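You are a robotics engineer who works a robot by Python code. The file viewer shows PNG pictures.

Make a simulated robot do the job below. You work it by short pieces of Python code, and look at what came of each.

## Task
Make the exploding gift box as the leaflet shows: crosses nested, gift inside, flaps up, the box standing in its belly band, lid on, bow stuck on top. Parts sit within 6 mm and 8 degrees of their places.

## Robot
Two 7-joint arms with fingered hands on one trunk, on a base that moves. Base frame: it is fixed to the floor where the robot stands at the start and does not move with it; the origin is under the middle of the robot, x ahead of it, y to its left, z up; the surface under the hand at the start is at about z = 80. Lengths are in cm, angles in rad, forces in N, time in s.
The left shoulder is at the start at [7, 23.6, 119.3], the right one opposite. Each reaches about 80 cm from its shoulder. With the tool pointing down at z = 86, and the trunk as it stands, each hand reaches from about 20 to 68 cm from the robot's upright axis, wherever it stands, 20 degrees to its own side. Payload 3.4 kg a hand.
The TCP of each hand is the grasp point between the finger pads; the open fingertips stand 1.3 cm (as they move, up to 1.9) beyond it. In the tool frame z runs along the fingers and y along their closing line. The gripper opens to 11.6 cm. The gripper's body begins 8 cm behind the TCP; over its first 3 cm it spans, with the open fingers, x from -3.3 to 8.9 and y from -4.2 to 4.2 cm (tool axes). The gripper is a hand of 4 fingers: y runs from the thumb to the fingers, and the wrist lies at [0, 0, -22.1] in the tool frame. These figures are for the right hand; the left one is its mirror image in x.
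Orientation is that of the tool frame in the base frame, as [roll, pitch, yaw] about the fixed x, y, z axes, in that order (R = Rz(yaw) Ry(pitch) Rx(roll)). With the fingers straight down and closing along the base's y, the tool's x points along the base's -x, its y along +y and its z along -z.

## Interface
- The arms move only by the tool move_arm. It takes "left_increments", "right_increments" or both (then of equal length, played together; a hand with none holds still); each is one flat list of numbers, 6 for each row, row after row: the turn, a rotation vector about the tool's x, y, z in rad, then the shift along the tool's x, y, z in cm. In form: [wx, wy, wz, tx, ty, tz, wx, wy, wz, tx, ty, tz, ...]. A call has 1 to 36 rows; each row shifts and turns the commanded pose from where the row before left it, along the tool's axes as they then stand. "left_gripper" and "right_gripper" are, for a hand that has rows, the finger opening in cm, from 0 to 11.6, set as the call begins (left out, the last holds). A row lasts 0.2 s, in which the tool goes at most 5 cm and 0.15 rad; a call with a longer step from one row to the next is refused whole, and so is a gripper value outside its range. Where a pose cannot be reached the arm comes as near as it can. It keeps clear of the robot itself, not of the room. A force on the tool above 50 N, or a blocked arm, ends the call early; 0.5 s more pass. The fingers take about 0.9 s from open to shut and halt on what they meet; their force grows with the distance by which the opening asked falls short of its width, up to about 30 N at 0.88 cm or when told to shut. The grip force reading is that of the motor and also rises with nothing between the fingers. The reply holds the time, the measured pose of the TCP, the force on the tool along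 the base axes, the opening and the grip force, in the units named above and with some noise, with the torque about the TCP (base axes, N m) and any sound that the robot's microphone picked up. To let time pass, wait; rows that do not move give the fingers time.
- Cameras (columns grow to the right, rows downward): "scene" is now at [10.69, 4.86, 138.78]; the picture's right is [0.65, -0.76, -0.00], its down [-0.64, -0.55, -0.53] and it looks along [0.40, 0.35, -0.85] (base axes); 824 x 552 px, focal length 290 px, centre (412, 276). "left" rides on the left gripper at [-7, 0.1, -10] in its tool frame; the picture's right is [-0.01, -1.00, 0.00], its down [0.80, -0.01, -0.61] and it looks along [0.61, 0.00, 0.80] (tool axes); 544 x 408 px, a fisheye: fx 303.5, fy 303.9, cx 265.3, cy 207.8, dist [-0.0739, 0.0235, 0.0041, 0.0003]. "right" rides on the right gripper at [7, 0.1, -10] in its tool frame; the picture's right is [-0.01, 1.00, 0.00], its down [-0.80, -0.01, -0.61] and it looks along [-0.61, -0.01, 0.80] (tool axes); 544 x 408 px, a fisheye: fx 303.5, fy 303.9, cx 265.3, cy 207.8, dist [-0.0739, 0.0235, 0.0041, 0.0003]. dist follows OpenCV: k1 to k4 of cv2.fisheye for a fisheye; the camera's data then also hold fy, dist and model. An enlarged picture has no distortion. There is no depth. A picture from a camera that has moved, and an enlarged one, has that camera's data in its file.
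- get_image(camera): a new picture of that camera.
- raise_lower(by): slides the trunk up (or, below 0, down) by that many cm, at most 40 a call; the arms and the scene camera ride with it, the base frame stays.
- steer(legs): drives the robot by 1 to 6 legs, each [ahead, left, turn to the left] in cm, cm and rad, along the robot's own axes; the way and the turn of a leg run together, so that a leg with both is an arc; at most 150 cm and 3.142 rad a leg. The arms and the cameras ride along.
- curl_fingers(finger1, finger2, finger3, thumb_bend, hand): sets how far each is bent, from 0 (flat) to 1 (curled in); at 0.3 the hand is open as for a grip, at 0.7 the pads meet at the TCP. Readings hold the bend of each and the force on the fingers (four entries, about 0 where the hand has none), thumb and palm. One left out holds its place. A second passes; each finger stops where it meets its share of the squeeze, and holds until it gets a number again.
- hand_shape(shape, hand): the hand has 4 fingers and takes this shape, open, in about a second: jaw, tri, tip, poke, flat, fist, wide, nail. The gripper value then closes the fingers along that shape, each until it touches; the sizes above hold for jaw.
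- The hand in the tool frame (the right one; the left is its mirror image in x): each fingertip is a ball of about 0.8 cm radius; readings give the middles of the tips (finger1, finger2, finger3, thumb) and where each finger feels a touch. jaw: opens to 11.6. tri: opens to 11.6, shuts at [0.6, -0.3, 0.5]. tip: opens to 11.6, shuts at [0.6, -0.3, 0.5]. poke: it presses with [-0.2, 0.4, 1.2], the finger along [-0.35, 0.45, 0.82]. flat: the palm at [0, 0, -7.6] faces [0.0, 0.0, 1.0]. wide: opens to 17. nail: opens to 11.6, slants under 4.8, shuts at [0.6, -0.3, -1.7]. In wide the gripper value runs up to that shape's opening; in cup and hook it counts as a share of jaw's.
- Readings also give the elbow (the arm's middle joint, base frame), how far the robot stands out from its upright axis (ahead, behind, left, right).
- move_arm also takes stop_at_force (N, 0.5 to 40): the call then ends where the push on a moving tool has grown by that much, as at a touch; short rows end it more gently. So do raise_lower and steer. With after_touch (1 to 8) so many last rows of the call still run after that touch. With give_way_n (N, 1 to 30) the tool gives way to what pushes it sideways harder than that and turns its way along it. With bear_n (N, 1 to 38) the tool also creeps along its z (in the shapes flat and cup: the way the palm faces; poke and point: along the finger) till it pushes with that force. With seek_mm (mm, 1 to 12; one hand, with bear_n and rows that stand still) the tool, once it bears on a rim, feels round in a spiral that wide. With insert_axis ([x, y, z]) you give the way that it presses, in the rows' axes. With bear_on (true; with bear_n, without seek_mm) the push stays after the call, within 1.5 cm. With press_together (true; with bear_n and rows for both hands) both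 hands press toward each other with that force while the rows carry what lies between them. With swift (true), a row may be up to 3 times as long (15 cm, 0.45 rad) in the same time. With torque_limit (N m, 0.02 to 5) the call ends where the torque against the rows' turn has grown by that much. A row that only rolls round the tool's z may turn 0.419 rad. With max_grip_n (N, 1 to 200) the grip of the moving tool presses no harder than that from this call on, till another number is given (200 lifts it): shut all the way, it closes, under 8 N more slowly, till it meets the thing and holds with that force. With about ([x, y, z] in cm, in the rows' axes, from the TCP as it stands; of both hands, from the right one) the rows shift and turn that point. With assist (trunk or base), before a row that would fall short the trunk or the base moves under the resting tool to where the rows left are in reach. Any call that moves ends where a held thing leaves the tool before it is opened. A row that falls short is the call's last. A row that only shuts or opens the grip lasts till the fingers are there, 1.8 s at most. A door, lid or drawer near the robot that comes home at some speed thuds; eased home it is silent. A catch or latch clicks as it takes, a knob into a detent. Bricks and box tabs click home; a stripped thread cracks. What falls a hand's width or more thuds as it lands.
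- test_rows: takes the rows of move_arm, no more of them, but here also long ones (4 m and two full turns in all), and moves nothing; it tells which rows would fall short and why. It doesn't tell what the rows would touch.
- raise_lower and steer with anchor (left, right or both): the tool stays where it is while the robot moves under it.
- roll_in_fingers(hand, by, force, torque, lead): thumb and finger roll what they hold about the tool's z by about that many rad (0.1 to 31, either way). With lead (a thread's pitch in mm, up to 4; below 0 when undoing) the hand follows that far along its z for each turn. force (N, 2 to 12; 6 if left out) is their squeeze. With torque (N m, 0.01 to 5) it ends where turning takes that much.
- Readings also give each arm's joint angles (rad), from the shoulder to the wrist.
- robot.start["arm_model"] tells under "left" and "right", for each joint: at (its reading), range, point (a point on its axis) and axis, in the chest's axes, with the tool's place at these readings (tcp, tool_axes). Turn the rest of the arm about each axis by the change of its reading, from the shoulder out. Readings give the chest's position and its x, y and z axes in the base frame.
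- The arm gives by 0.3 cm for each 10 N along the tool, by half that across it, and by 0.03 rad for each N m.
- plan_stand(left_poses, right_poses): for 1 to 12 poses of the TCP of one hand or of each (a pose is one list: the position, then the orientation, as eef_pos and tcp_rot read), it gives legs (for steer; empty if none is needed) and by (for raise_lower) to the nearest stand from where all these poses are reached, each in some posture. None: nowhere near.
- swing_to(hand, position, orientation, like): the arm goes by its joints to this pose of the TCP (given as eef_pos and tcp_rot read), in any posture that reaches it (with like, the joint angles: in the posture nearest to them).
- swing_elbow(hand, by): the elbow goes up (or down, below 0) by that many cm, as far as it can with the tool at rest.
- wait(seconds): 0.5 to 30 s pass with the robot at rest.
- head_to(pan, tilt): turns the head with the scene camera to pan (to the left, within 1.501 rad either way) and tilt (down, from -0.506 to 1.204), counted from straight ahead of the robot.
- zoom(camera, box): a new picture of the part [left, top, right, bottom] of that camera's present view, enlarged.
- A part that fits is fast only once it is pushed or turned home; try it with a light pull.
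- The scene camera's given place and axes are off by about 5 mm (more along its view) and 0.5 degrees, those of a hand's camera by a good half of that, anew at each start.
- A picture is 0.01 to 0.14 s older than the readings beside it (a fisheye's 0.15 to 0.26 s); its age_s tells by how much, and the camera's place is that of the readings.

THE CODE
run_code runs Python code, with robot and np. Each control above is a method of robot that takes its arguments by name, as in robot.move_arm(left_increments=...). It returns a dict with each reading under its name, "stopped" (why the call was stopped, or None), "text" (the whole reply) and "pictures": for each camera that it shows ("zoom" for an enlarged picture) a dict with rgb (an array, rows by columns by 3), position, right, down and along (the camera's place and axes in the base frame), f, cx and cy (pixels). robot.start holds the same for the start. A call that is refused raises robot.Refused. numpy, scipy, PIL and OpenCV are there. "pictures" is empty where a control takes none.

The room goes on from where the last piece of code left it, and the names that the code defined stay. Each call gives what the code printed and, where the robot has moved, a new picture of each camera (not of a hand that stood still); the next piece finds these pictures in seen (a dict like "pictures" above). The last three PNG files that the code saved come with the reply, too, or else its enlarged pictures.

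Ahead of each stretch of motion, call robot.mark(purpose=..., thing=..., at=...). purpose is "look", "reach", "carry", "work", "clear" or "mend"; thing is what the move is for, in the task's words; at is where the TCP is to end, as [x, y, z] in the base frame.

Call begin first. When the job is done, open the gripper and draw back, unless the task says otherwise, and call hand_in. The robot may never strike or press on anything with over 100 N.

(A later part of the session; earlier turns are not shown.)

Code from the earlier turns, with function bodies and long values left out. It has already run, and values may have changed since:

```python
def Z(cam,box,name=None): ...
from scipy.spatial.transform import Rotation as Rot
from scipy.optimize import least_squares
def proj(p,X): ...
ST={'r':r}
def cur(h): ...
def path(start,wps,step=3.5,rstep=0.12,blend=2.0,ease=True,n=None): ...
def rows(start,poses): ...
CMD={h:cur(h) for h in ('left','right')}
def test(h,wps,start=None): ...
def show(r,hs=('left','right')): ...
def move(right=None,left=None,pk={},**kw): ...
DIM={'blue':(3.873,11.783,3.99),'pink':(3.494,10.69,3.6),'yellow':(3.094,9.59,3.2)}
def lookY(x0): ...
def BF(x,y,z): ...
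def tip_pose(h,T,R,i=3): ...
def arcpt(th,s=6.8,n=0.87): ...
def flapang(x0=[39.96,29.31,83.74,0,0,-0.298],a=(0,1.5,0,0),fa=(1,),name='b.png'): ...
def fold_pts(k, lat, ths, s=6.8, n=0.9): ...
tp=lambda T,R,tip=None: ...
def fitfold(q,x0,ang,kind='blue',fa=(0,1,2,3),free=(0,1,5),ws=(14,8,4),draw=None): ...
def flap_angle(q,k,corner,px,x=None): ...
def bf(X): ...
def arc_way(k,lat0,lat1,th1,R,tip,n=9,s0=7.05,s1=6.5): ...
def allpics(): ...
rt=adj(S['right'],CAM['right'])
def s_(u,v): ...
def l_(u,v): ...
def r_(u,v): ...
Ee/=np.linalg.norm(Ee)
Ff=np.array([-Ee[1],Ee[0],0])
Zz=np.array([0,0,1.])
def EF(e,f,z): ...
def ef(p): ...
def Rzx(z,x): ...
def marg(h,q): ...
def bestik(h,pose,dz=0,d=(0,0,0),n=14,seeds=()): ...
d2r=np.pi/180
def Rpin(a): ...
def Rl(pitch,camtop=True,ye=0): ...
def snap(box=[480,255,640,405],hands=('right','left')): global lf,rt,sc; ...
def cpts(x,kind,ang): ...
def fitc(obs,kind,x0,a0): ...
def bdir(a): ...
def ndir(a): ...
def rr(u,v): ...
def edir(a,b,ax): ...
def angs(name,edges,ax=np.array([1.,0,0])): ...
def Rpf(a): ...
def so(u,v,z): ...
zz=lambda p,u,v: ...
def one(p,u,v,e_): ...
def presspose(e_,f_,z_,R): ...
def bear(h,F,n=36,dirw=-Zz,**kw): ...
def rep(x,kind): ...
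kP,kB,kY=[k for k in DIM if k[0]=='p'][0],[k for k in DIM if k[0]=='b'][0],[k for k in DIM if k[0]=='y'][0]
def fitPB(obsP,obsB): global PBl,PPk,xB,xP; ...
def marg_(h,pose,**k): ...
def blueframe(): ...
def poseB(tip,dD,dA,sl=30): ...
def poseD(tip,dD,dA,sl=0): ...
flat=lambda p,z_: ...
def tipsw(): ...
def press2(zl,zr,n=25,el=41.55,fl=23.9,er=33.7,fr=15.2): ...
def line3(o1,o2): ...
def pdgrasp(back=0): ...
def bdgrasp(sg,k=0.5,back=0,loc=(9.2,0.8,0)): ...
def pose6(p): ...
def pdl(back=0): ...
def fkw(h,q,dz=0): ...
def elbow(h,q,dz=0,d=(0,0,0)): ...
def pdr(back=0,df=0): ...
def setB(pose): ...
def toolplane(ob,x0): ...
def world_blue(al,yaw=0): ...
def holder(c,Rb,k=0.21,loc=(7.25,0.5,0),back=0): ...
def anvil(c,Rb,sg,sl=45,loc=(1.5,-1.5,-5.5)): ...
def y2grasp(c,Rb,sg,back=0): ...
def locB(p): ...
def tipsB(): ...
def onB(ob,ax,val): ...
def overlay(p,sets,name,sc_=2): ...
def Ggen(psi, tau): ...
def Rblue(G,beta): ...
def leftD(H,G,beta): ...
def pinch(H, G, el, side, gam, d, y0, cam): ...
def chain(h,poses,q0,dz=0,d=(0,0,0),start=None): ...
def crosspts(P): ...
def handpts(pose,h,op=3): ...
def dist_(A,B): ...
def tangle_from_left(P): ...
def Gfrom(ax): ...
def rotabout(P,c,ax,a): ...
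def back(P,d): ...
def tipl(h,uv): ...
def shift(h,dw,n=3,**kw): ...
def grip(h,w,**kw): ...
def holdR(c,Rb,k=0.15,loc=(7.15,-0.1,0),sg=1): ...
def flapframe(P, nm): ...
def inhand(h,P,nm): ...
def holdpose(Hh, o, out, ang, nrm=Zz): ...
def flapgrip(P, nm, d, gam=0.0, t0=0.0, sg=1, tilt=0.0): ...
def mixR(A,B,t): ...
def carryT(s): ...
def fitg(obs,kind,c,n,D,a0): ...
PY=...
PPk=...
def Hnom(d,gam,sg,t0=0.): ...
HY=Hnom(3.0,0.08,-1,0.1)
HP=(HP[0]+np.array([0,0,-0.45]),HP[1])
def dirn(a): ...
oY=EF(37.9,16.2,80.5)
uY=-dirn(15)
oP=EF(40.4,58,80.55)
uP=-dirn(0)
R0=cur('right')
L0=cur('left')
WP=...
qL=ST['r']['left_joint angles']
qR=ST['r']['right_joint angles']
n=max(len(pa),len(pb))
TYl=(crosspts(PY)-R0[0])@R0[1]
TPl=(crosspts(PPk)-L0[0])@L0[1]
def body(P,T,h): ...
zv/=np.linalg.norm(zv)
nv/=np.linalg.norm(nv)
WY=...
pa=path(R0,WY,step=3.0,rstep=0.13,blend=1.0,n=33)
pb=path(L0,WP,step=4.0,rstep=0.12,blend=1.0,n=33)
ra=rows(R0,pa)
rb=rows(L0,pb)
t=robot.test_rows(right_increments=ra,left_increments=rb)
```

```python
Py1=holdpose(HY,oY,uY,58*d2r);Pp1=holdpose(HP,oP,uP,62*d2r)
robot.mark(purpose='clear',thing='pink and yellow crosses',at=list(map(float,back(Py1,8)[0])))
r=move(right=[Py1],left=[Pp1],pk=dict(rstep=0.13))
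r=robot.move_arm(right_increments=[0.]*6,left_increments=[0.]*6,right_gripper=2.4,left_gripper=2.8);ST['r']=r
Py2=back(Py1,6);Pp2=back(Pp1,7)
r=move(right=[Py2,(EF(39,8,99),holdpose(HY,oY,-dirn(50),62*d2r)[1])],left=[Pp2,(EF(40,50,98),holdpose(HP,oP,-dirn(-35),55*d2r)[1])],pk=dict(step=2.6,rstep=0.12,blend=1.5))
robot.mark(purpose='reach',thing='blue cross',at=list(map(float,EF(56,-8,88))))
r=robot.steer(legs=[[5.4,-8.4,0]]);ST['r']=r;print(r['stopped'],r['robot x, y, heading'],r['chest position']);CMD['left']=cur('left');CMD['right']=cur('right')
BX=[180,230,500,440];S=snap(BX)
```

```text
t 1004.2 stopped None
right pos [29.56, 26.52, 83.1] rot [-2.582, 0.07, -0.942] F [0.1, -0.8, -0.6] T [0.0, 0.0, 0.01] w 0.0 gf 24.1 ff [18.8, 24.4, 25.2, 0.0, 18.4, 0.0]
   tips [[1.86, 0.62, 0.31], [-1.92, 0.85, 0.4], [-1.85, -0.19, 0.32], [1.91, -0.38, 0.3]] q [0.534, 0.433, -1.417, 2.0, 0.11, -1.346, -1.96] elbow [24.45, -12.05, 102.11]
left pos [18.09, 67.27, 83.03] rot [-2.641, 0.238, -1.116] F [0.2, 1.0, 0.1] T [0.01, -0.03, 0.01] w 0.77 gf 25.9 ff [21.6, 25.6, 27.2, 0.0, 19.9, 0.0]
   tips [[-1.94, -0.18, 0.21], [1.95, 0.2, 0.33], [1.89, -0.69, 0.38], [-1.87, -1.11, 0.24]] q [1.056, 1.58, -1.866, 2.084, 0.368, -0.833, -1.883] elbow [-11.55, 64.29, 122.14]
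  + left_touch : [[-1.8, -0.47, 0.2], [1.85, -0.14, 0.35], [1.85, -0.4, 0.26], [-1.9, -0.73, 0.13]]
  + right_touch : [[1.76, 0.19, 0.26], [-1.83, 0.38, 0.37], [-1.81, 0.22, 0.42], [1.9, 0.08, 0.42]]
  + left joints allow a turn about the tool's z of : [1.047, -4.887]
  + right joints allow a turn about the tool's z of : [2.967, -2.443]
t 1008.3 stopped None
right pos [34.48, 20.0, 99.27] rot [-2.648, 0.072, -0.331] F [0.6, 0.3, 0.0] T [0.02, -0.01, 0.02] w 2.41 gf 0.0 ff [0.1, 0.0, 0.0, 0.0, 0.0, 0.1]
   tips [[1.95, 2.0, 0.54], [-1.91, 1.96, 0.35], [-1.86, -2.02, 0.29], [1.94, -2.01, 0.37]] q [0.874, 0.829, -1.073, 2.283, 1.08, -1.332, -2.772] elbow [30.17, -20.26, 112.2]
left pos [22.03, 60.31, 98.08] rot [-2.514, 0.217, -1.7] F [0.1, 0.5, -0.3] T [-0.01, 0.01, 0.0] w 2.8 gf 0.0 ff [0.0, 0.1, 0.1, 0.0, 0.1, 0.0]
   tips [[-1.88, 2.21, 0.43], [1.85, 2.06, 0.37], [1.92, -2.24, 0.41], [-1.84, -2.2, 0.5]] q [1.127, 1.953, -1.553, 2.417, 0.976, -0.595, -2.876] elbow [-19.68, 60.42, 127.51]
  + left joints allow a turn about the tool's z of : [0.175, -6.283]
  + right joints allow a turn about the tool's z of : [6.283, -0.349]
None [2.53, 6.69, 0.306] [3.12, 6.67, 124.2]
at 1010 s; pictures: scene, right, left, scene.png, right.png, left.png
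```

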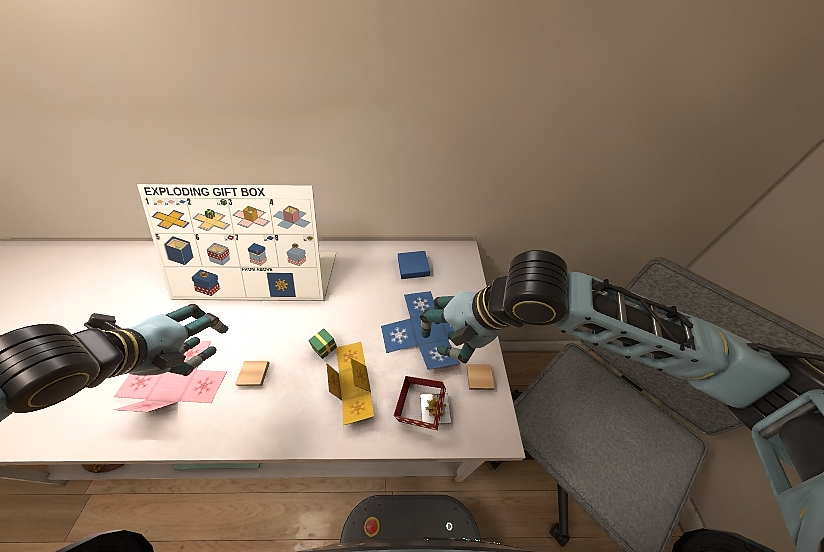

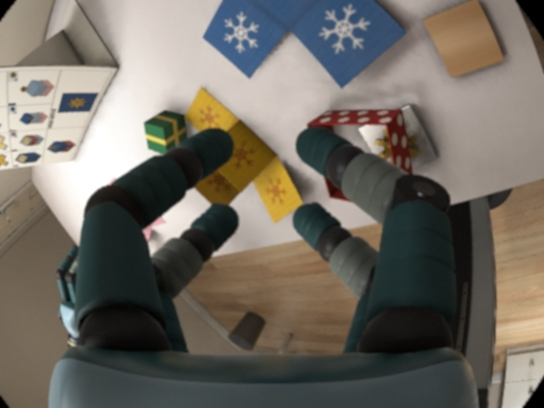

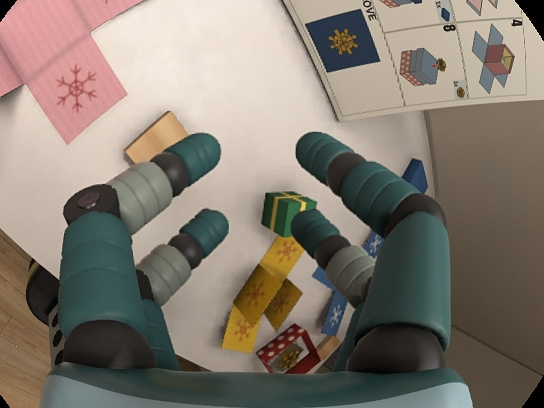

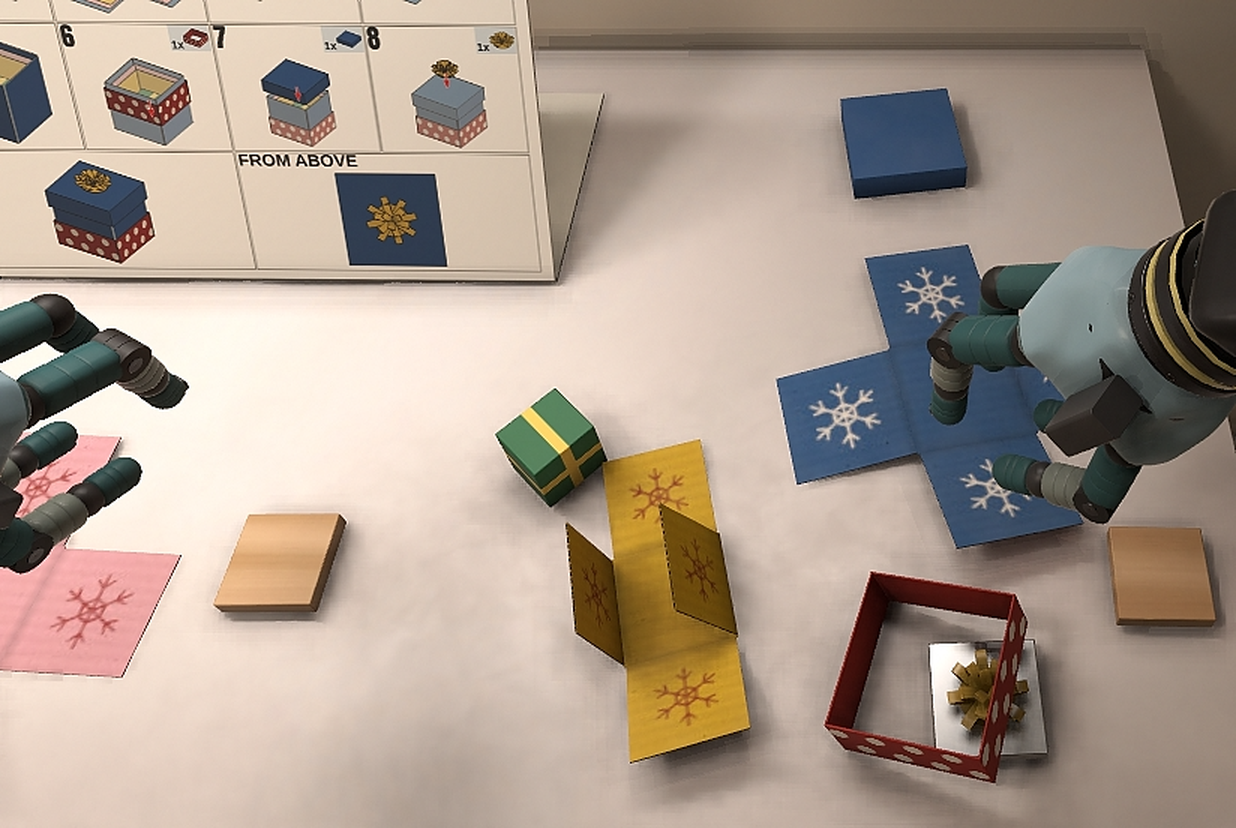

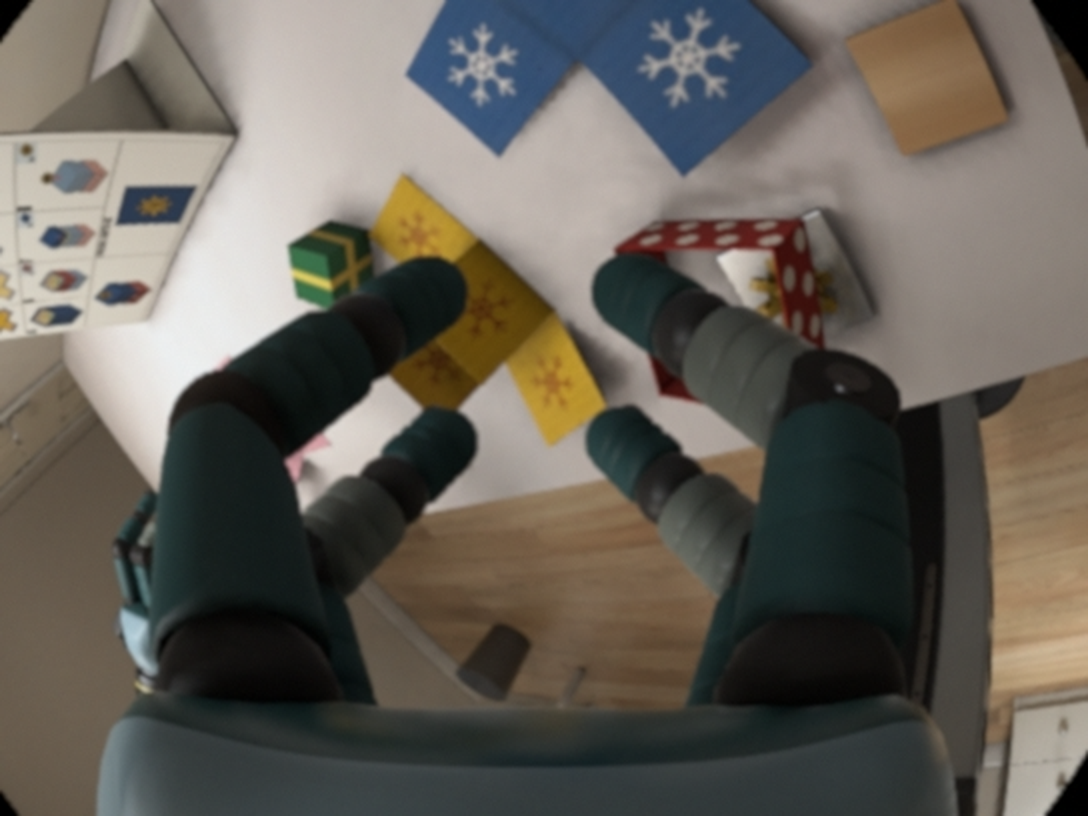

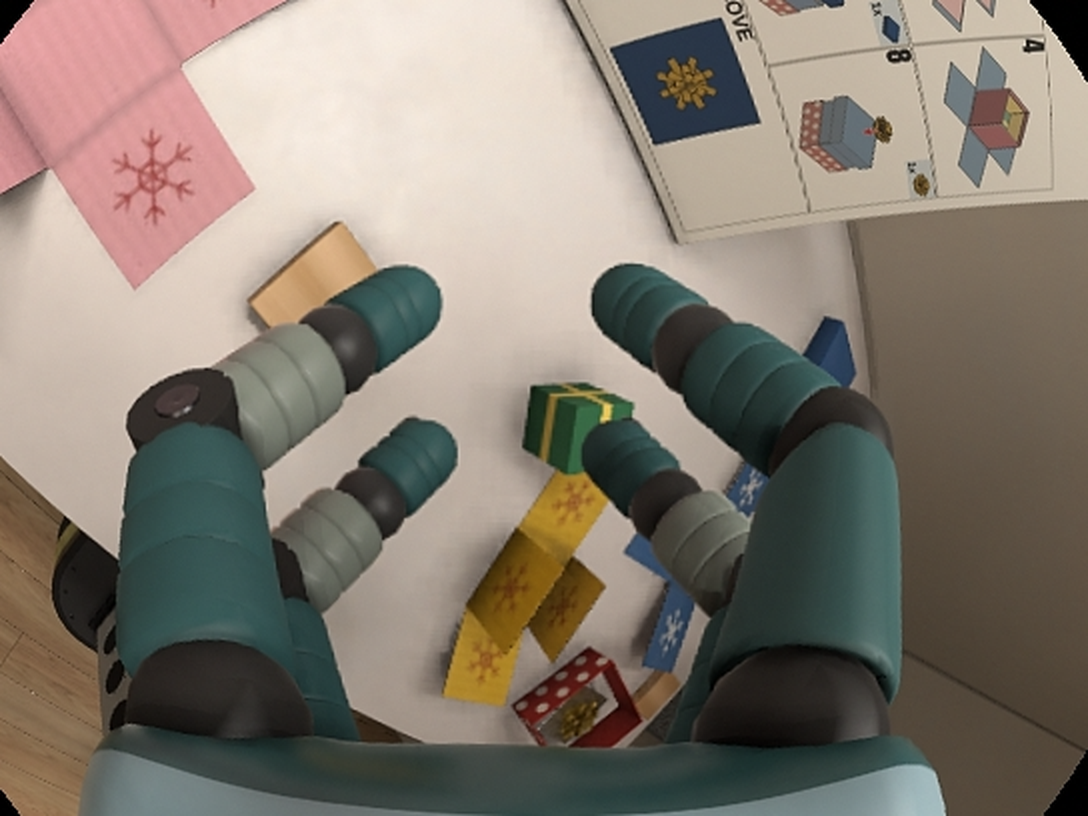

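```python
xY,PY,RY=fitg({'AtD':[s_(630,763),l_(444,698)],'AtB':[s_(750,728),l_(502,706)],'AhD':[s_(624,664)],'AhB':[s_(738,636)],'CtD':[s_(604,462)],'CtB':[s_(699,440),r_(403,175)],'DtA':[s_(576,633),l_(506,654)],'DtC':[s_(566,523),l_(559,567)],'BtA':[s_(674,610),l_(554,662)],'BtC':[s_(660,503),l_(605,587)]},kY,EF(41,17,80.2),Zz,dirn(105),[80,25,105,0])
z1=Z('scene',[95,335,245,435],'z1.png');z2=Z('left',[250,180,330,245],'z2.png');z3=Z('scene',[300,320,345,365],'z3.png')
```

```text
[0.07 0.22 0.04 0.05 0.16 0.12 0.09 0.13 0.22 0.08 0.18 0.08 0.19 0.08 0.2  0.01 0.13]
yellow c [43.41 17.14 80.04] n [ 0.   -0.01  1.  ] D [-0.24  0.97  0.01] ang DABC [ 77.  25. 116.   1.]
   {'DhC': [45.6, 21.0, 80.1], 'DhA': [39.6, 19.5, 80.1], 'BhC': [47.2, 14.8, 80.0], 'BhA': [41.2, 13.3, 80.0], 'DtC': [45.3, 22.4, 86.3], 'DtA': [39.3, 20.9, 86.3], 'CtD': [52.0, 22.5, 80.2], 'CtB': [53.5, 16.5, 80.1]}
at 1010 s; pictures: z1.png, z2.png, z3.png
```

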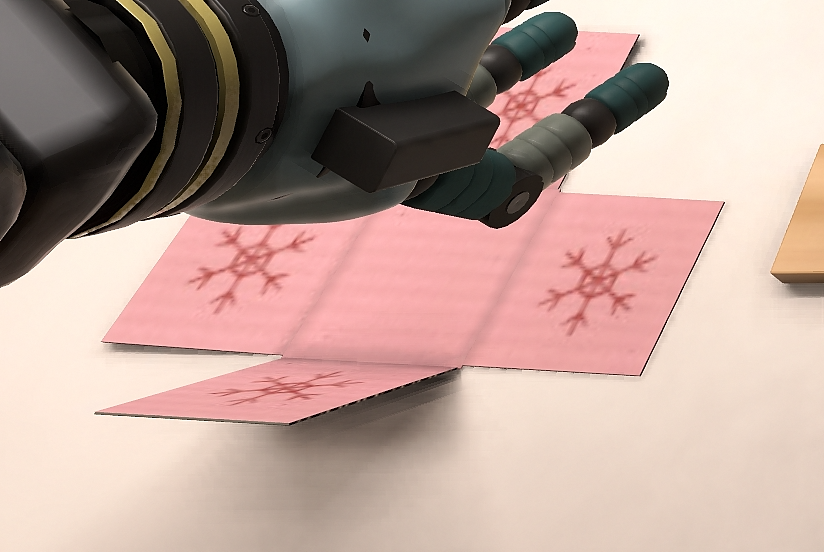

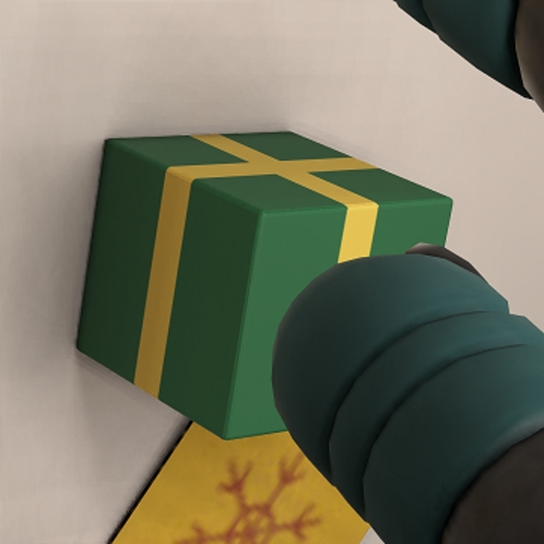

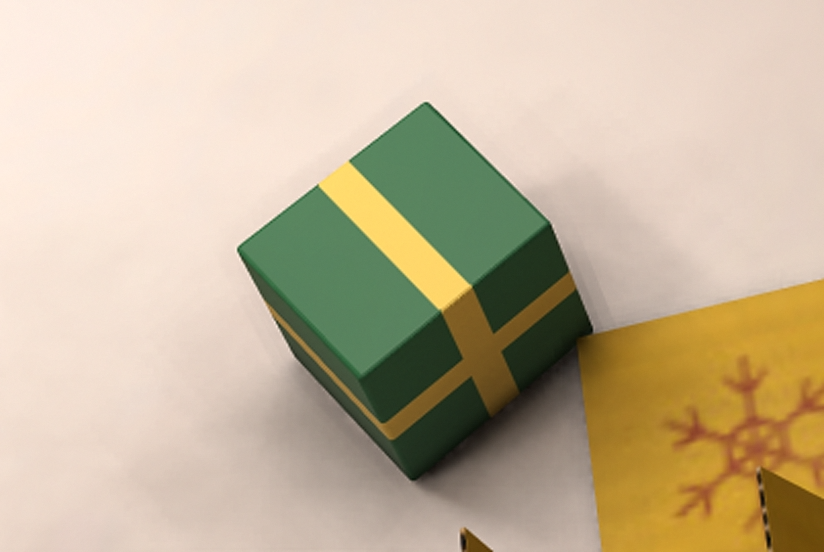

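```python
xB,PBl,RB=fitg({'DtC':[s_(777,380),r_(406,74)],'DtA':[s_(798,484),r_(499,156)],'DhC':[s_(888,350)],'DhA':[s_(918,455),r_(577,65)],'CtD':[s_(864,258)],'CtB':[s_(967,245)],'AtD':[s_(957,548),r_(684,175)],'AtB':[r_(812,64)]},kB,EF(56,-1,80.2),Zz,dirn(105),[0,18,32,0])
KB={kB:4.0,kP:3.6,kY:3.2}
def az(a): return dirn(a)   # 90 = left, -90 = right, 180 = near
def HH(h,d=4.5,gam=0.3):
    # camera and the hand's back on the robot's side, for a flap on that hand's own side
    return Hnom(d,-gam,1) if h=='right' else Hnom(d,gam,1)
def fp(h,Hh,c,a,ang,b): return holdpose(Hh,c+b*az(a),az(a),ang*d2r)
Cc=EF(50,5,93);b=4.0
HR=HH('right');HL=HH('left')
for nm,P in (('R',fp('right',HR,Cc,-90,0,b)),('L',fp('left',HL,Cc,90,0,b))): print(nm,ef(P[1][:,0]).round(2),ef(P[1][:,2]).round(2))
qL=ST['r']['left_joint angles'];qR=ST['r']['right_joint angles']
aB=np.arctan2(*ef(-RB[:,0])[[1,0]])/d2r;print('B azimuth',aB)
cB0=xB[:3].copy();cB0[2]=80.15
HR0=HH('right',5.0,0.3)
seqR=[back(fp('right',HR0,cB0,aB,50,b),6),fp('right',HR0,cB0,aB,50,b),fp('right',HR0,cB0,aB,110,b),fp('right',HR0,Cc,-90,38,b),back(fp('right',HR0,Cc,-90,38,b),7),back(fp('right',HR,Cc,-140,15,b),6),fp('right',HR,Cc,-140,15,b),fp('right',HR,Cc,-90,15,b),fp('right',HR,Cc,-90,110,b)]
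print(*chain('right',seqR,qR,start=cur('right')),sep='\n')
seqL=[back(fp('left',HL,Cc,90,0,b),7),fp('left',HL,Cc,90,0,b),fp('left',HL,Cc,90,110,b),fp('left',HL,Cc,90,38,b),fp('left',HL,Cc,130,38,b),back(fp('left',HL,Cc,130,38,b),7),back(fp('left',HL,Cc,90,0,b),7)]
print(*chain('left',seqL,qL,start=cur('left')),sep='\n')
for A_,B_ in ((fp('right',HR0,Cc,-90,38,b),fp('left',HL,Cc,90,110,b)),(fp('right',HR,Cc,-140,15,b),fp('left',HL,Cc,130,38,b)),(fp('right',HR,Cc,-90,110,b),fp('left',HL,Cc,90,35,b))): print(round(dist_(handpts(A_,'right',0),handpts(B_,'left',0)),1))
```

```text
[0.06 0.18 0.25 0.02 0.1  0.02 0.26 0.08 0.03 0.14 0.19 0.28]
blue c [56.66 -0.43 80.13] n [-0.02 -0.13  0.99] D [-0.22  0.97  0.12] ang DABC [-14.  20.  32.  -1.]
   {'DhC': [59.6, 4.3, 80.8], 'DhA': [52.0, 2.6, 80.4], 'BhC': [61.3, -3.5, 79.8], 'BhA': [53.8, -5.1, 79.5], 'DtC': [58.0, 11.8, 79.8], 'DtA': [50.4, 10.2, 79.4], 'CtD': [67.3, 5.9, 81.0], 'CtB': [69.0, -1.6, 80.1]}
R [-0.96  0.3   0.  ] [0.3  0.96 0.  ]
L [0.96 0.3  0.  ] [ 0.3  -0.96  0.  ]
B azimuth -77.22126681159396
(0.89, 0.0, [0.64, 0.74, -0.79, 1.42, 1.6, -1.11, -1.46])
(0.97, 0.0, [0.65, 0.59, -0.85, 1.27, 1.53, -1.04, -1.5])
(0.43, 0.0, [0.92, 0.24, -1.35, 1.41, 0.49, -1.58, -0.74])
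(0.49, 0.0, [0.36, 0.86, -0.66, 2.02, 1.38, -0.87, -0.83])
(0.37, 0.0, [0.25, 1.1, -0.47, 2.15, 1.62, -0.86, -0.9])
(0.07, 0.0, [-1.0, 0.08, -0.35, 2.44, 0.44, -0.19, -0.8])
(0.23, 0.0, [-0.78, -0.08, -0.36, 2.28, 0.39, -0.3, -0.8])
(0.73, 0.0, [-0.01, 0.44, -0.19, 1.78, 1.65, -1.08, -1.39])
(0.3, 0.0, [1.54, 0.12, -1.76, 1.64, 1.2, -1.71, -0.11])
(0.3, 0.0, [-0.07, 0.83, -0.38, 1.59, 2.56, -1.0, -1.97])
(0.41, 0.0, [0.06, 0.71, -0.51, 1.59, 2.46, -0.86, -1.91])
(0.3, 0.0, [1.55, 0.17, -1.77, 1.69, 1.22, -1.71, -0.07])
(0.45, 0.0, [1.09, 1.14, -1.55, 2.06, 1.63, -0.4, -0.75])
(0.05, 0.0, [0.36, 0.91, -1.11, 2.46, -0.04, -1.09, 0.76])
(0.03, 6.4, [-0.67, -0.37, -0.3, 2.48, 0.07, -1.05, -0.9])
(0.39, 0.0, [-0.08, 0.05, 0.37, 1.59, 1.65, -1.61, -1.6])
3.3
3.8
3.4
at 1010 s; pictures: none, as the robot has not moved
```

```python
def fitz(obs,kind,x0,zc,w=3.0):
    def fn(v):
        P=cpts(v[:6],kind,v[6:]);res=[]
        for k,ls in obs.items():
            for p,u,vv in ls: res+=list((np.array(proj(p,P[k])).ravel()-[u,vv])/p['f']*np.linalg.norm(P[k]-p['position']))
        return np.r_[res,[w*(P[k][2]-z) for k,z in zc.items()],0.01*(v[6:]-x0[6:])]
    s=least_squares(fn,x0,loss='soft_l1',f_scale=0.1);print(np.abs(s.fun[:-4]).max().round(2),np.abs(s.fun[:-4]).mean().round(2));P=rep(s.x,kind);return s.x,P,Rot.from_rotvec(s.x[3:6]).as_matrix()
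oB_={'DtC':[s_(777,380),r_(406,74)],'DtA':[s_(798,484),r_(499,156)],'DhC':[s_(888,350)],'DhA':[s_(918,455),r_(577,65)],'CtD':[s_(864,258)],'CtB':[s_(967,245)],'AtD':[s_(957,548),r_(684,175)],'AtB':[r_(812,64)]}
xB,PBl,RB=fitz(oB_,kB,xB,{'DtC':80.14,'DtA':80.14,'BhA':80.14,'BhC':80.14})
Cc=EF(57,4,94)
Hb=(PBl['BhC']+PBl['BhA'])/2;aB=np.arctan2(*ef(-RB[:,0])[[1,0]])/d2r;cB0=Hb-4*az(aB)
seqR=[back(fp('right',HR0,cB0,aB,50,b),6),fp('right',HR0,cB0,aB,50,b),fp('right',HR0,cB0,aB,110,b),fp('right',HR0,Cc,-90,38,b),back(fp('right',HR0,Cc,-90,38,b),6),back(fp('right',HR,Cc,-135,15,b),6),fp('right',HR,Cc,-135,15,b),fp('right',HR,Cc,-90,15,b),fp('right',HR,Cc,-90,110,b)]
print(*chain('right',seqR,qR,start=cur('right')),sep='\n')
seqL=[back(fp('left',HL,Cc,90,0,b),7),fp('left',HL,Cc,90,0,b),fp('left',HL,Cc,90,110,b),fp('left',HL,Cc,90,38,b),fp('left',HL,Cc,135,38,b),back(fp('left',HL,Cc,135,38,b),5),back(fp('left',HL,Cc,90,0,b),7)]
print(*chain('left',seqL,qL,start=cur('left')),sep='\n')
CMD['left']=cur('left');CMD['right']=cur('right')
test('right',seqR[:4]);test('left',seqL[:4])
print([np.linalg.norm(Rot.from_matrix(cur(h)[1].T@s[0][1]).as_rotvec()).round(2) for h,s in (('right',seqR),('left',seqL))])
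```

```text
0.32 0.12
blue c [56.65 -0.52 80.49] n [ 0.02 -0.09  1.  ] D [-0.22  0.97  0.09] ang DABC [-10.  16.  32.   0.]
   {'DhC': [59.5, 4.2, 80.8], 'DhA': [52.0, 2.5, 80.8], 'BhC': [61.3, -3.5, 80.1], 'BhA': [53.8, -5.3, 80.1], 'DtC': [57.8, 11.8, 80.1], 'DtA': [50.2, 10.0, 80.1], 'CtD': [67.3, 5.9, 80.9], 'CtB': [69.0, -1.6, 80.2]}
(0.89, 0.0, [0.64, 0.74, -0.79, 1.42, 1.6, -1.11, -1.46])
(0.97, 0.0, [0.65, 0.59, -0.85, 1.27, 1.53, -1.04, -1.5])
(0.43, 0.0, [0.92, 0.24, -1.35, 1.41, 0.49, -1.58, -0.74])
(0.78, 0.0, [0.51, 0.68, -0.61, 1.74, 1.43, -1.03, -0.97])
(0.67, 0.0, [0.46, 0.83, -0.49, 1.85, 1.56, -1.08, -0.98])
(0.15, 0.0, [-0.63, 0.19, -0.24, 2.36, 0.47, -0.44, -0.55])
(0.34, 0.0, [-0.41, 0.08, -0.29, 2.17, 0.42, -0.48, -0.55])
(0.78, 0.0, [0.26, 0.38, -0.22, 1.5, 1.67, -1.15, -1.41])
(0.3, 0.0, [1.47, 0.1, -1.64, 1.38, 1.09, -1.71, -0.37])
(0.3, 0.0, [0.25, 0.75, -0.56, 1.36, 2.56, -1.03, -1.91])
(0.38, 0.0, [0.35, 0.62, -0.65, 1.34, 2.48, -0.91, -1.87])
(0.3, 0.0, [1.49, 0.09, -1.66, 1.36, 1.12, -1.71, -0.32])
(0.73, 0.0, [0.92, 0.93, -1.21, 1.79, 1.69, -0.63, -0.88])
(0.24, 0.0, [0.35, 0.66, -0.93, 2.27, 0.05, -1.17, 0.59])
(0.05, 0.0, [0.31, 0.75, -0.9, 2.47, 0.06, -1.27, 0.61])
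(1.07, 0.0, [0.66, 0.97, -1.27, 1.36, 0.04, 0.94, 0.87])
every row is in reach
right fingertips at the last pose, as now bent (base frame): [[52.8, 16.0, 98.1], [56.5, 16.3, 98.8], [57.3, 13.9, 95.7], [53.6, 13.6, 95.0]]
every row is in reach
left fingertips at the last pose, as now bent (base frame): [[49.2, 26.7, 98.0], [52.4, 28.8, 98.6], [51.6, 31.2, 95.1], [48.4, 29.2, 94.4]]
[np.float64(2.41), np.float64(2.96)]
at 1010 s; pictures: scene
```

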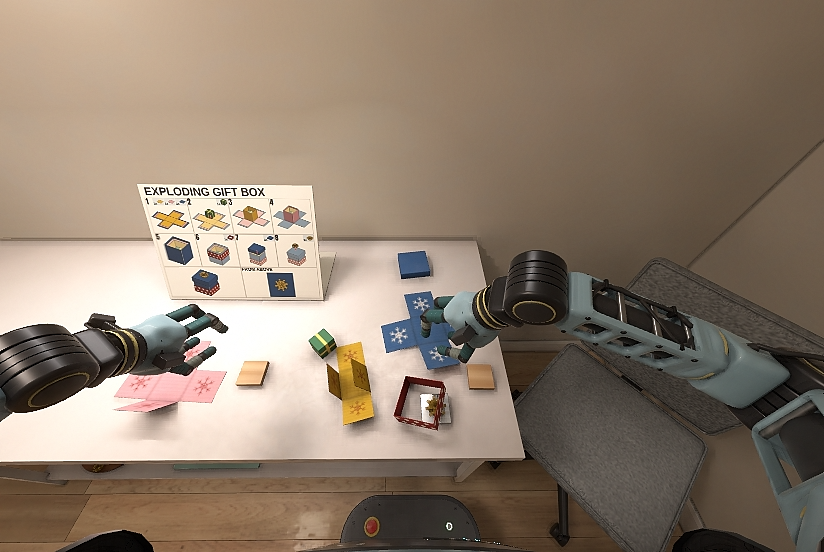

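```python
import inspect, time
snap(BX)
```

```text
at 1010 s; pictures: scene.png, right.png, left.png
```

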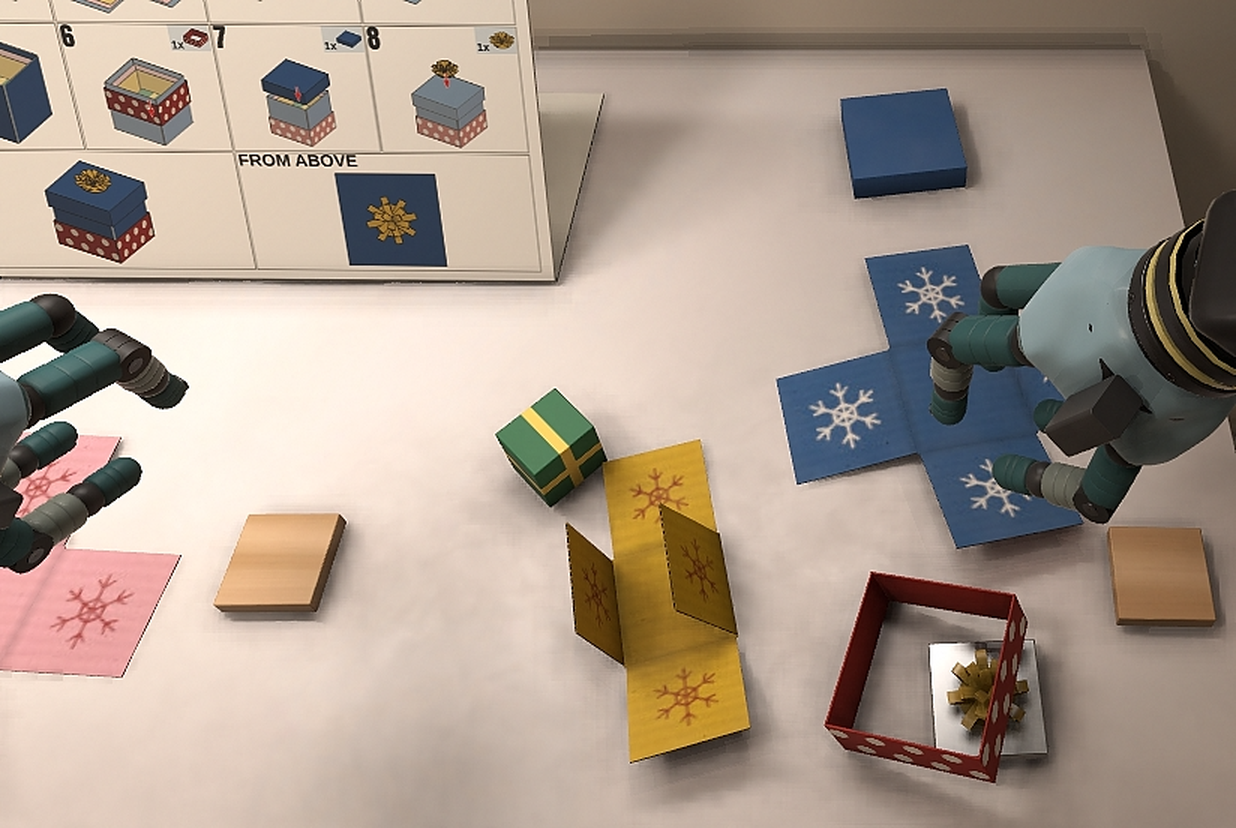

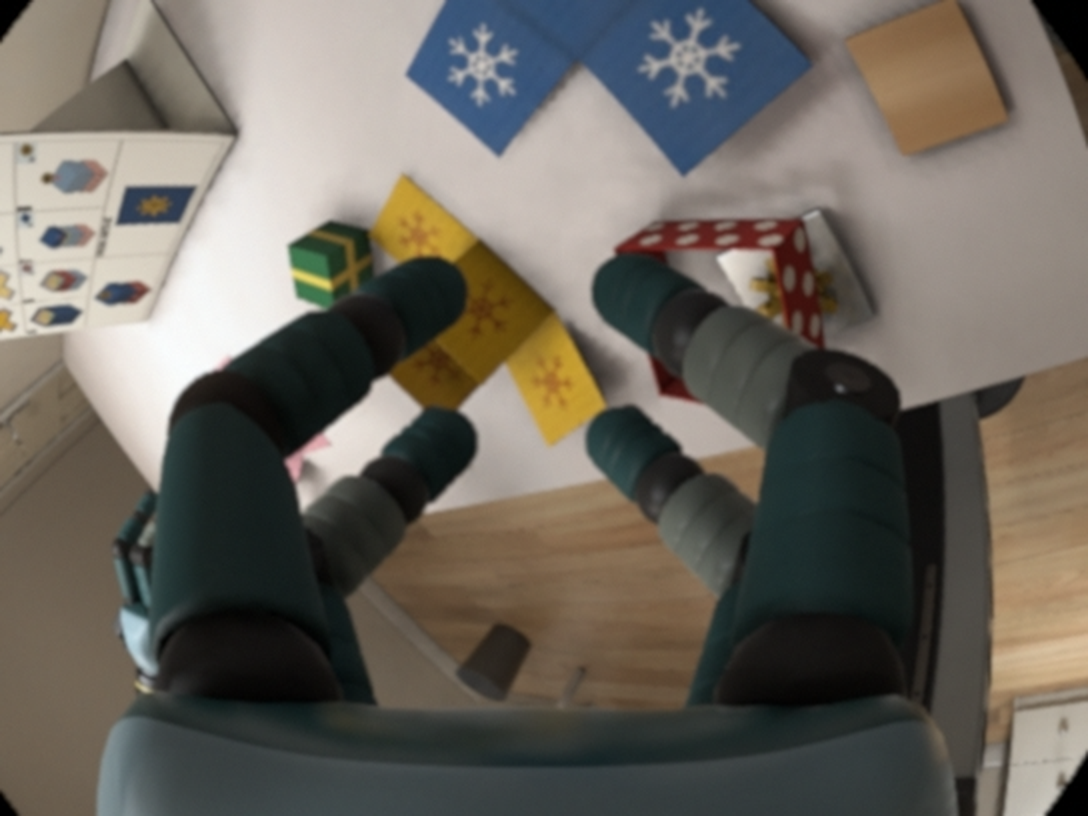

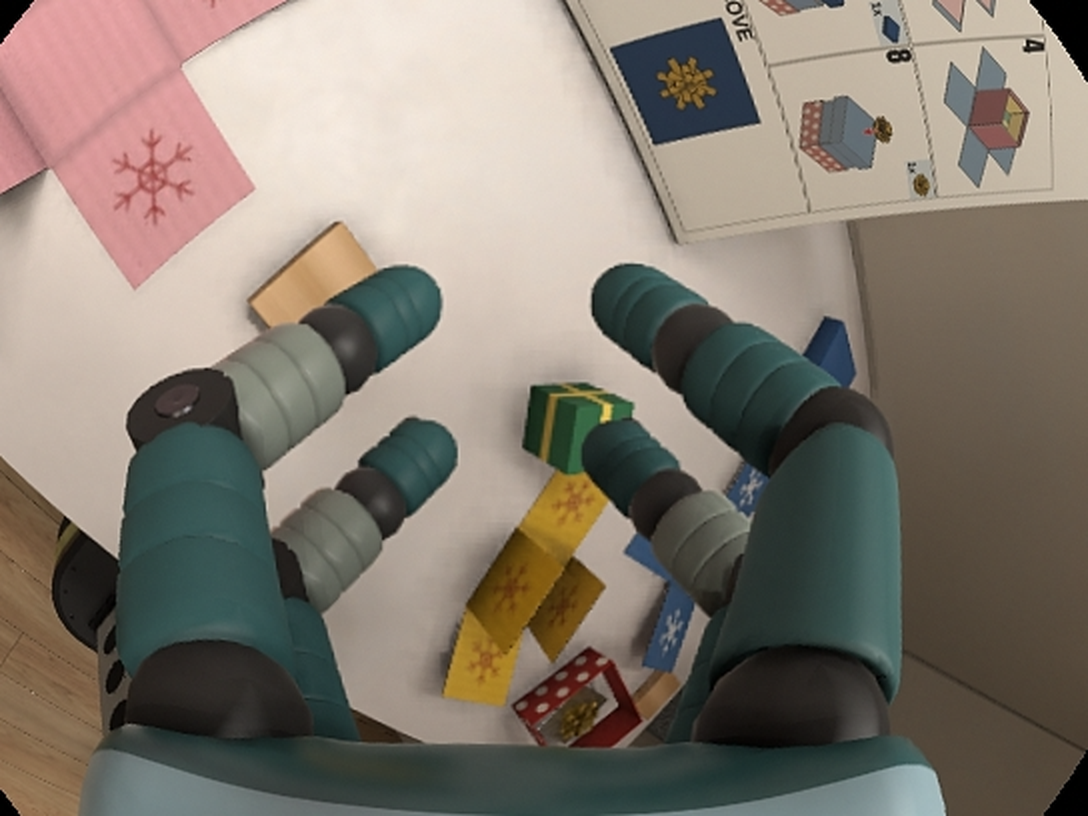

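```python
def pp(P): 
    R=P[1];return 'p %s z %s y %s x %s'%(ef(P[0]).round(2),np.array([R[:,2]@Ee,R[:,2]@Ff,R[2,2]]).round(2),np.array([R[:,1]@Ee,R[:,1]@Ff,R[2,1]]).round(2),np.array([R[:,0]@Ee,R[:,0]@Ff,R[2,0]]).round(2))
for P in seqR: print('R',pp(P))
for P in seqL: print('L',pp(P))
print('cur R',pp(cur('right')));print('cur L',pp(cur('left')))
print(aB,cB0,ef(cB0),KB,DIM,HR,HL,HR0,Cc,ef(Cc))
for k in PBl: print(k,ef(PBl[k]).round(2))
print(ST['r'].keys())
print(ST['r']['text'])
```

```text
R p [ 57.34 -11.51  88.36] z [ 0.15  0.66 -0.73] y [-0.17  0.75  0.64] x [-0.97 -0.03 -0.23]
R p [58.25 -7.53 83.97] z [ 0.15  0.66 -0.73] y [-0.17  0.75  0.64] x [-0.97 -0.03 -0.23]
R p [57.16 -2.73 84.84] z [ 0.36 -0.25 -0.9 ] y [-0.21  0.92 -0.34] x [-0.91 -0.31 -0.28]
R p [57.   -3.94 97.08] z [ 0.3   0.75 -0.59] y [-0.    0.62  0.79] x [-0.96  0.23 -0.18]
R p [ 55.23  -8.46 100.61] z [ 0.3   0.75 -0.59] y [-0.    0.62  0.79] x [-0.96  0.23 -0.18]
R p [45.93 -4.56 96.65] z [ 0.86  0.44 -0.25] y [0.18 0.18 0.97] x [-0.47  0.88 -0.08]
R p [51.1  -1.9  95.16] z [ 0.86  0.44 -0.25] y [0.18 0.18 0.97] x [-0.47  0.88 -0.08]
R p [57.   -4.35 95.16] z [ 0.3   0.92 -0.25] y [-0.    0.26  0.97] x [-0.96  0.29 -0.08]
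R p [57.    1.54 98.23] z [ 0.3  -0.33 -0.9 ] y [-0.    0.94 -0.34] x [-0.96 -0.1  -0.28]
L p [54.93 19.19 94.  ] z [ 0.3  -0.96  0.  ] y [0. 0. 1.] x [0.96 0.3  0.  ]
L p [57.  12.5 94. ] z [ 0.3  -0.96  0.  ] y [0. 0. 1.] x [0.96 0.3  0.  ]
L p [57.    6.46 98.23] z [ 0.3   0.33 -0.9 ] y [-0.   -0.94 -0.34] x [ 0.96 -0.1   0.28]
L p [57.   11.55 96.77] z [ 0.3  -0.75 -0.59] y [-0.   -0.62  0.79] x [0.96 0.23 0.18]
L p [51.66  9.34 96.77] z [ 0.74 -0.32 -0.59] y [ 0.44 -0.44  0.79] x [0.51 0.84 0.18]
L p [47.96 10.95 99.71] z [ 0.74 -0.32 -0.59] y [ 0.44 -0.44  0.79] x [0.51 0.84 0.18]
L p [54.93 19.19 94.  ] z [ 0.3  -0.96  0.  ] y [0. 0. 1.] x [0.96 0.3  0.  ]
cur R p [44.46 -0.73 99.08] z [ 0.24  0.41 -0.88] y [-0.57 -0.68 -0.47] x [ 0.79 -0.61 -0.07]
cur L p [45.53 41.44 98.1 ] z [ 0.6  -0.1  -0.79] y [-0.67  0.47 -0.57] x [-0.43 -0.88 -0.22]
-77.22126681159396 [53.83 17.67 80.14] [56.66 -0.49 80.14] {'blue': 4.0, 'pink': 3.6, 'yellow': 3.2} {'blue': (3.873, 11.783, 3.99), 'pink': (3.494, 10.69, 3.6), 'yellow': (3.094, 9.59, 3.2)} (array([4.5, 0. , 0. ]), array([[-0.3 ,  0.  , -0.96],
       [-0.96,  0.  ,  0.3 ],
       [ 0.  ,  1.  , -0.  ]])) (array([4.5, 0. , 0. ]), array([[ 0.3 ,  0.  , -0.96],
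       [-0.96,  0.  , -0.3 ],
       [ 0.  ,  1.  , -0.  ]])) (array([5., 0., 0.]), array([[-0.3 ,  0.  , -0.96],
       [-0.96,  0.  ,  0.3 ],
       [ 0.  ,  1.  , -0.  ]])) [52.72 22.04 94.  ] [57.  4. 94.]
DhA [51.98  2.48 80.83]
DtA [50.23 10.04 80.13]
DhC [59.53  4.22 80.84]
DtC [57.78 11.79 80.14]
AhB [53.63 -5.18 80.14]
AtB [46.38 -7.05 82.32]
AhD [51.89  2.34 80.82]
AtD [44.65  0.47 83.  ]
BhC [61.32 -3.52 80.14]
BtC [ 62.88 -10.29  83.68]
BhA [53.77 -5.27 80.13]
BtA [ 55.33 -12.03  83.67]
ChD [59.67  4.14 80.83]
CtD [67.26  5.88 80.9 ]
ChB [61.4  -3.38 80.15]
CtB [69.   -1.63 80.22]
dict_keys(['stopped', 'text', 'clock', 'left_eef_pos', 'left_tcp_rot', 'left_force', 'left_torque', 'left_grip_width', 'left_gripper_force', 'left_shape', 'left_bend', 'left_finger forces', 'left_fingertips', 'left_joint angles', 'left_elbow', 'right_eef_pos', 'right_tcp_rot', 'right_force', 'right_torque', 'right_grip_width', 'right_gripper_force', 'right_shape', 'right_bend', 'right_finger forces', 'right_fingertips', 'right_joint angles', 'right_elbow', 'trunk travel left (down, up)', 'robot x, y, heading', 'stands out', 'chest position', 'chest axes', 'head pan, tilt', 'pictures'])
clock: 1009.9
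left_eef_pos: [29.87, 53.83, 98.1]
left_tcp_rot: [-2.514, 0.219, -1.701]
left_force: [0.4, 0.1, 0.2]
left_torque: [-0.01, 0.0, -0.03]
left_grip_width: 2.8
left_gripper_force: 0.0
left_shape: jaw
left_bend: [0.61, 0.61, 0.6, 0.61]
left_finger forces: [0.0, 0.1, 0.1, 0.1, 0.0, 0.0]
left_fingertips: [[-1.88, 2.21, 0.43], [1.85, 2.06, 0.37], [1.92, -2.24, 0.41], [-1.84, -2.2, 0.5]]
left_joint angles: [1.126, 1.953, -1.555, 2.419, 0.97, -0.593, -2.873]
left_elbow: [-11.45, 54.23, 127.62]
right_eef_pos: [42.35, 13.54, 99.08]
right_tcp_rot: [-2.649, 0.074, -0.333]
right_force: [-0.6, -0.8, -0.8]
right_torque: [-0.01, -0.03, 0.03]
right_grip_width: 2.41
right_gripper_force: 0.1
right_shape: jaw
right_bend: [0.62, 0.62, 0.62, 0.62]
right_finger forces: [0.0, 0.0, 0.1, 0.0, 0.0, 0.0]
right_fingertips: [[1.95, 2.0, 0.54], [-1.91, 1.96, 0.35], [-1.86, -2.02, 0.29], [1.94, -2.01, 0.37]]
right_joint angles: [0.873, 0.831, -1.073, 2.283, 1.08, -1.33, -2.772]
right_elbow: [37.74, -26.72, 112.44]
trunk travel left (down, up): [-74.9, 19.1]
robot x, y, heading: [2.53, 6.69, 0.306]
stands out: [45.1, 26.3, 56.2, 49.3]
chest position: [3.12, 6.67, 124.2]
chest axes: [[0.9549, 0.297, -0.0027], [-0.297, 0.9549, 0.0007], [0.0027, 0.0001, 1.0]]
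head pan, tilt: [0.0, 0.85]
at 1010 s; pictures: none, as the robot has not moved
```

```python
P0=cur('right');mid=(EF(54,-10,96),mixR(P0[1],seqR[0][1],0.7))
print(chain('right',[mid,seqR[0],seqR[1],seqR[2],seqR[3]],ST['r']['right_joint angles'],start=P0))
test('right',[mid,seqR[0],seqR[1],seqR[2],seqR[3]])
robot.mark(purpose='reach',thing='blue cross (right flap, to crease it)',at=list(map(float,seqR[0][0])))
move(right=[mid,seqR[0]],right_gripper=2.2)
S=snap(BX);overlay(rt,[(PBl,'red')],'right.png')
```

```text
[(0.75, 0.0, [0.75, 0.85, -0.82, 1.71, 1.55, -1.26, -1.86]), (0.9, 0.0, [0.65, 0.75, -0.81, 1.42, 1.61, -1.1, -1.46]), (0.98, 0.0, [0.66, 0.6, -0.87, 1.27, 1.55, -1.03, -1.5]), (0.43, 0.0, [0.93, 0.24, -1.36, 1.41, 0.5, -1.57, -0.74]), (0.78, 0.0, [0.52, 0.69, -0.63, 1.74, 1.45, -1.01, -0.97])]
every row is in reach
right fingertips at the last pose, as now bent (base frame): [[52.8, 16.0, 98.1], [56.5, 16.3, 98.8], [57.3, 13.9, 95.7], [53.6, 13.6, 95.0]]
t 1014.9 stopped None
right pos [57.7, 7.54, 88.43] rot [2.423, 0.228, -2.789] F [0.1, 0.2, -0.3] T [-0.01, 0.01, -0.05] w 2.23 gf 0.0 ff [0.0, 0.0, 0.0, 0.0, 0.1, 0.0]
   tips [[1.97, 1.9, 0.49], [-1.83, 1.89, 0.47], [-1.9, -1.91, 0.53], [1.85, -1.88, 0.43]] q [0.616, 0.754, -0.775, 1.443, 1.593, -1.112, -1.452] elbow [34.98, -26.07, 108.22]
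  + right joints allow a turn about the tool's z of : [4.363, -1.396]
at 1015 s; pictures: scene, right, scene.png, left.png, right.png
```

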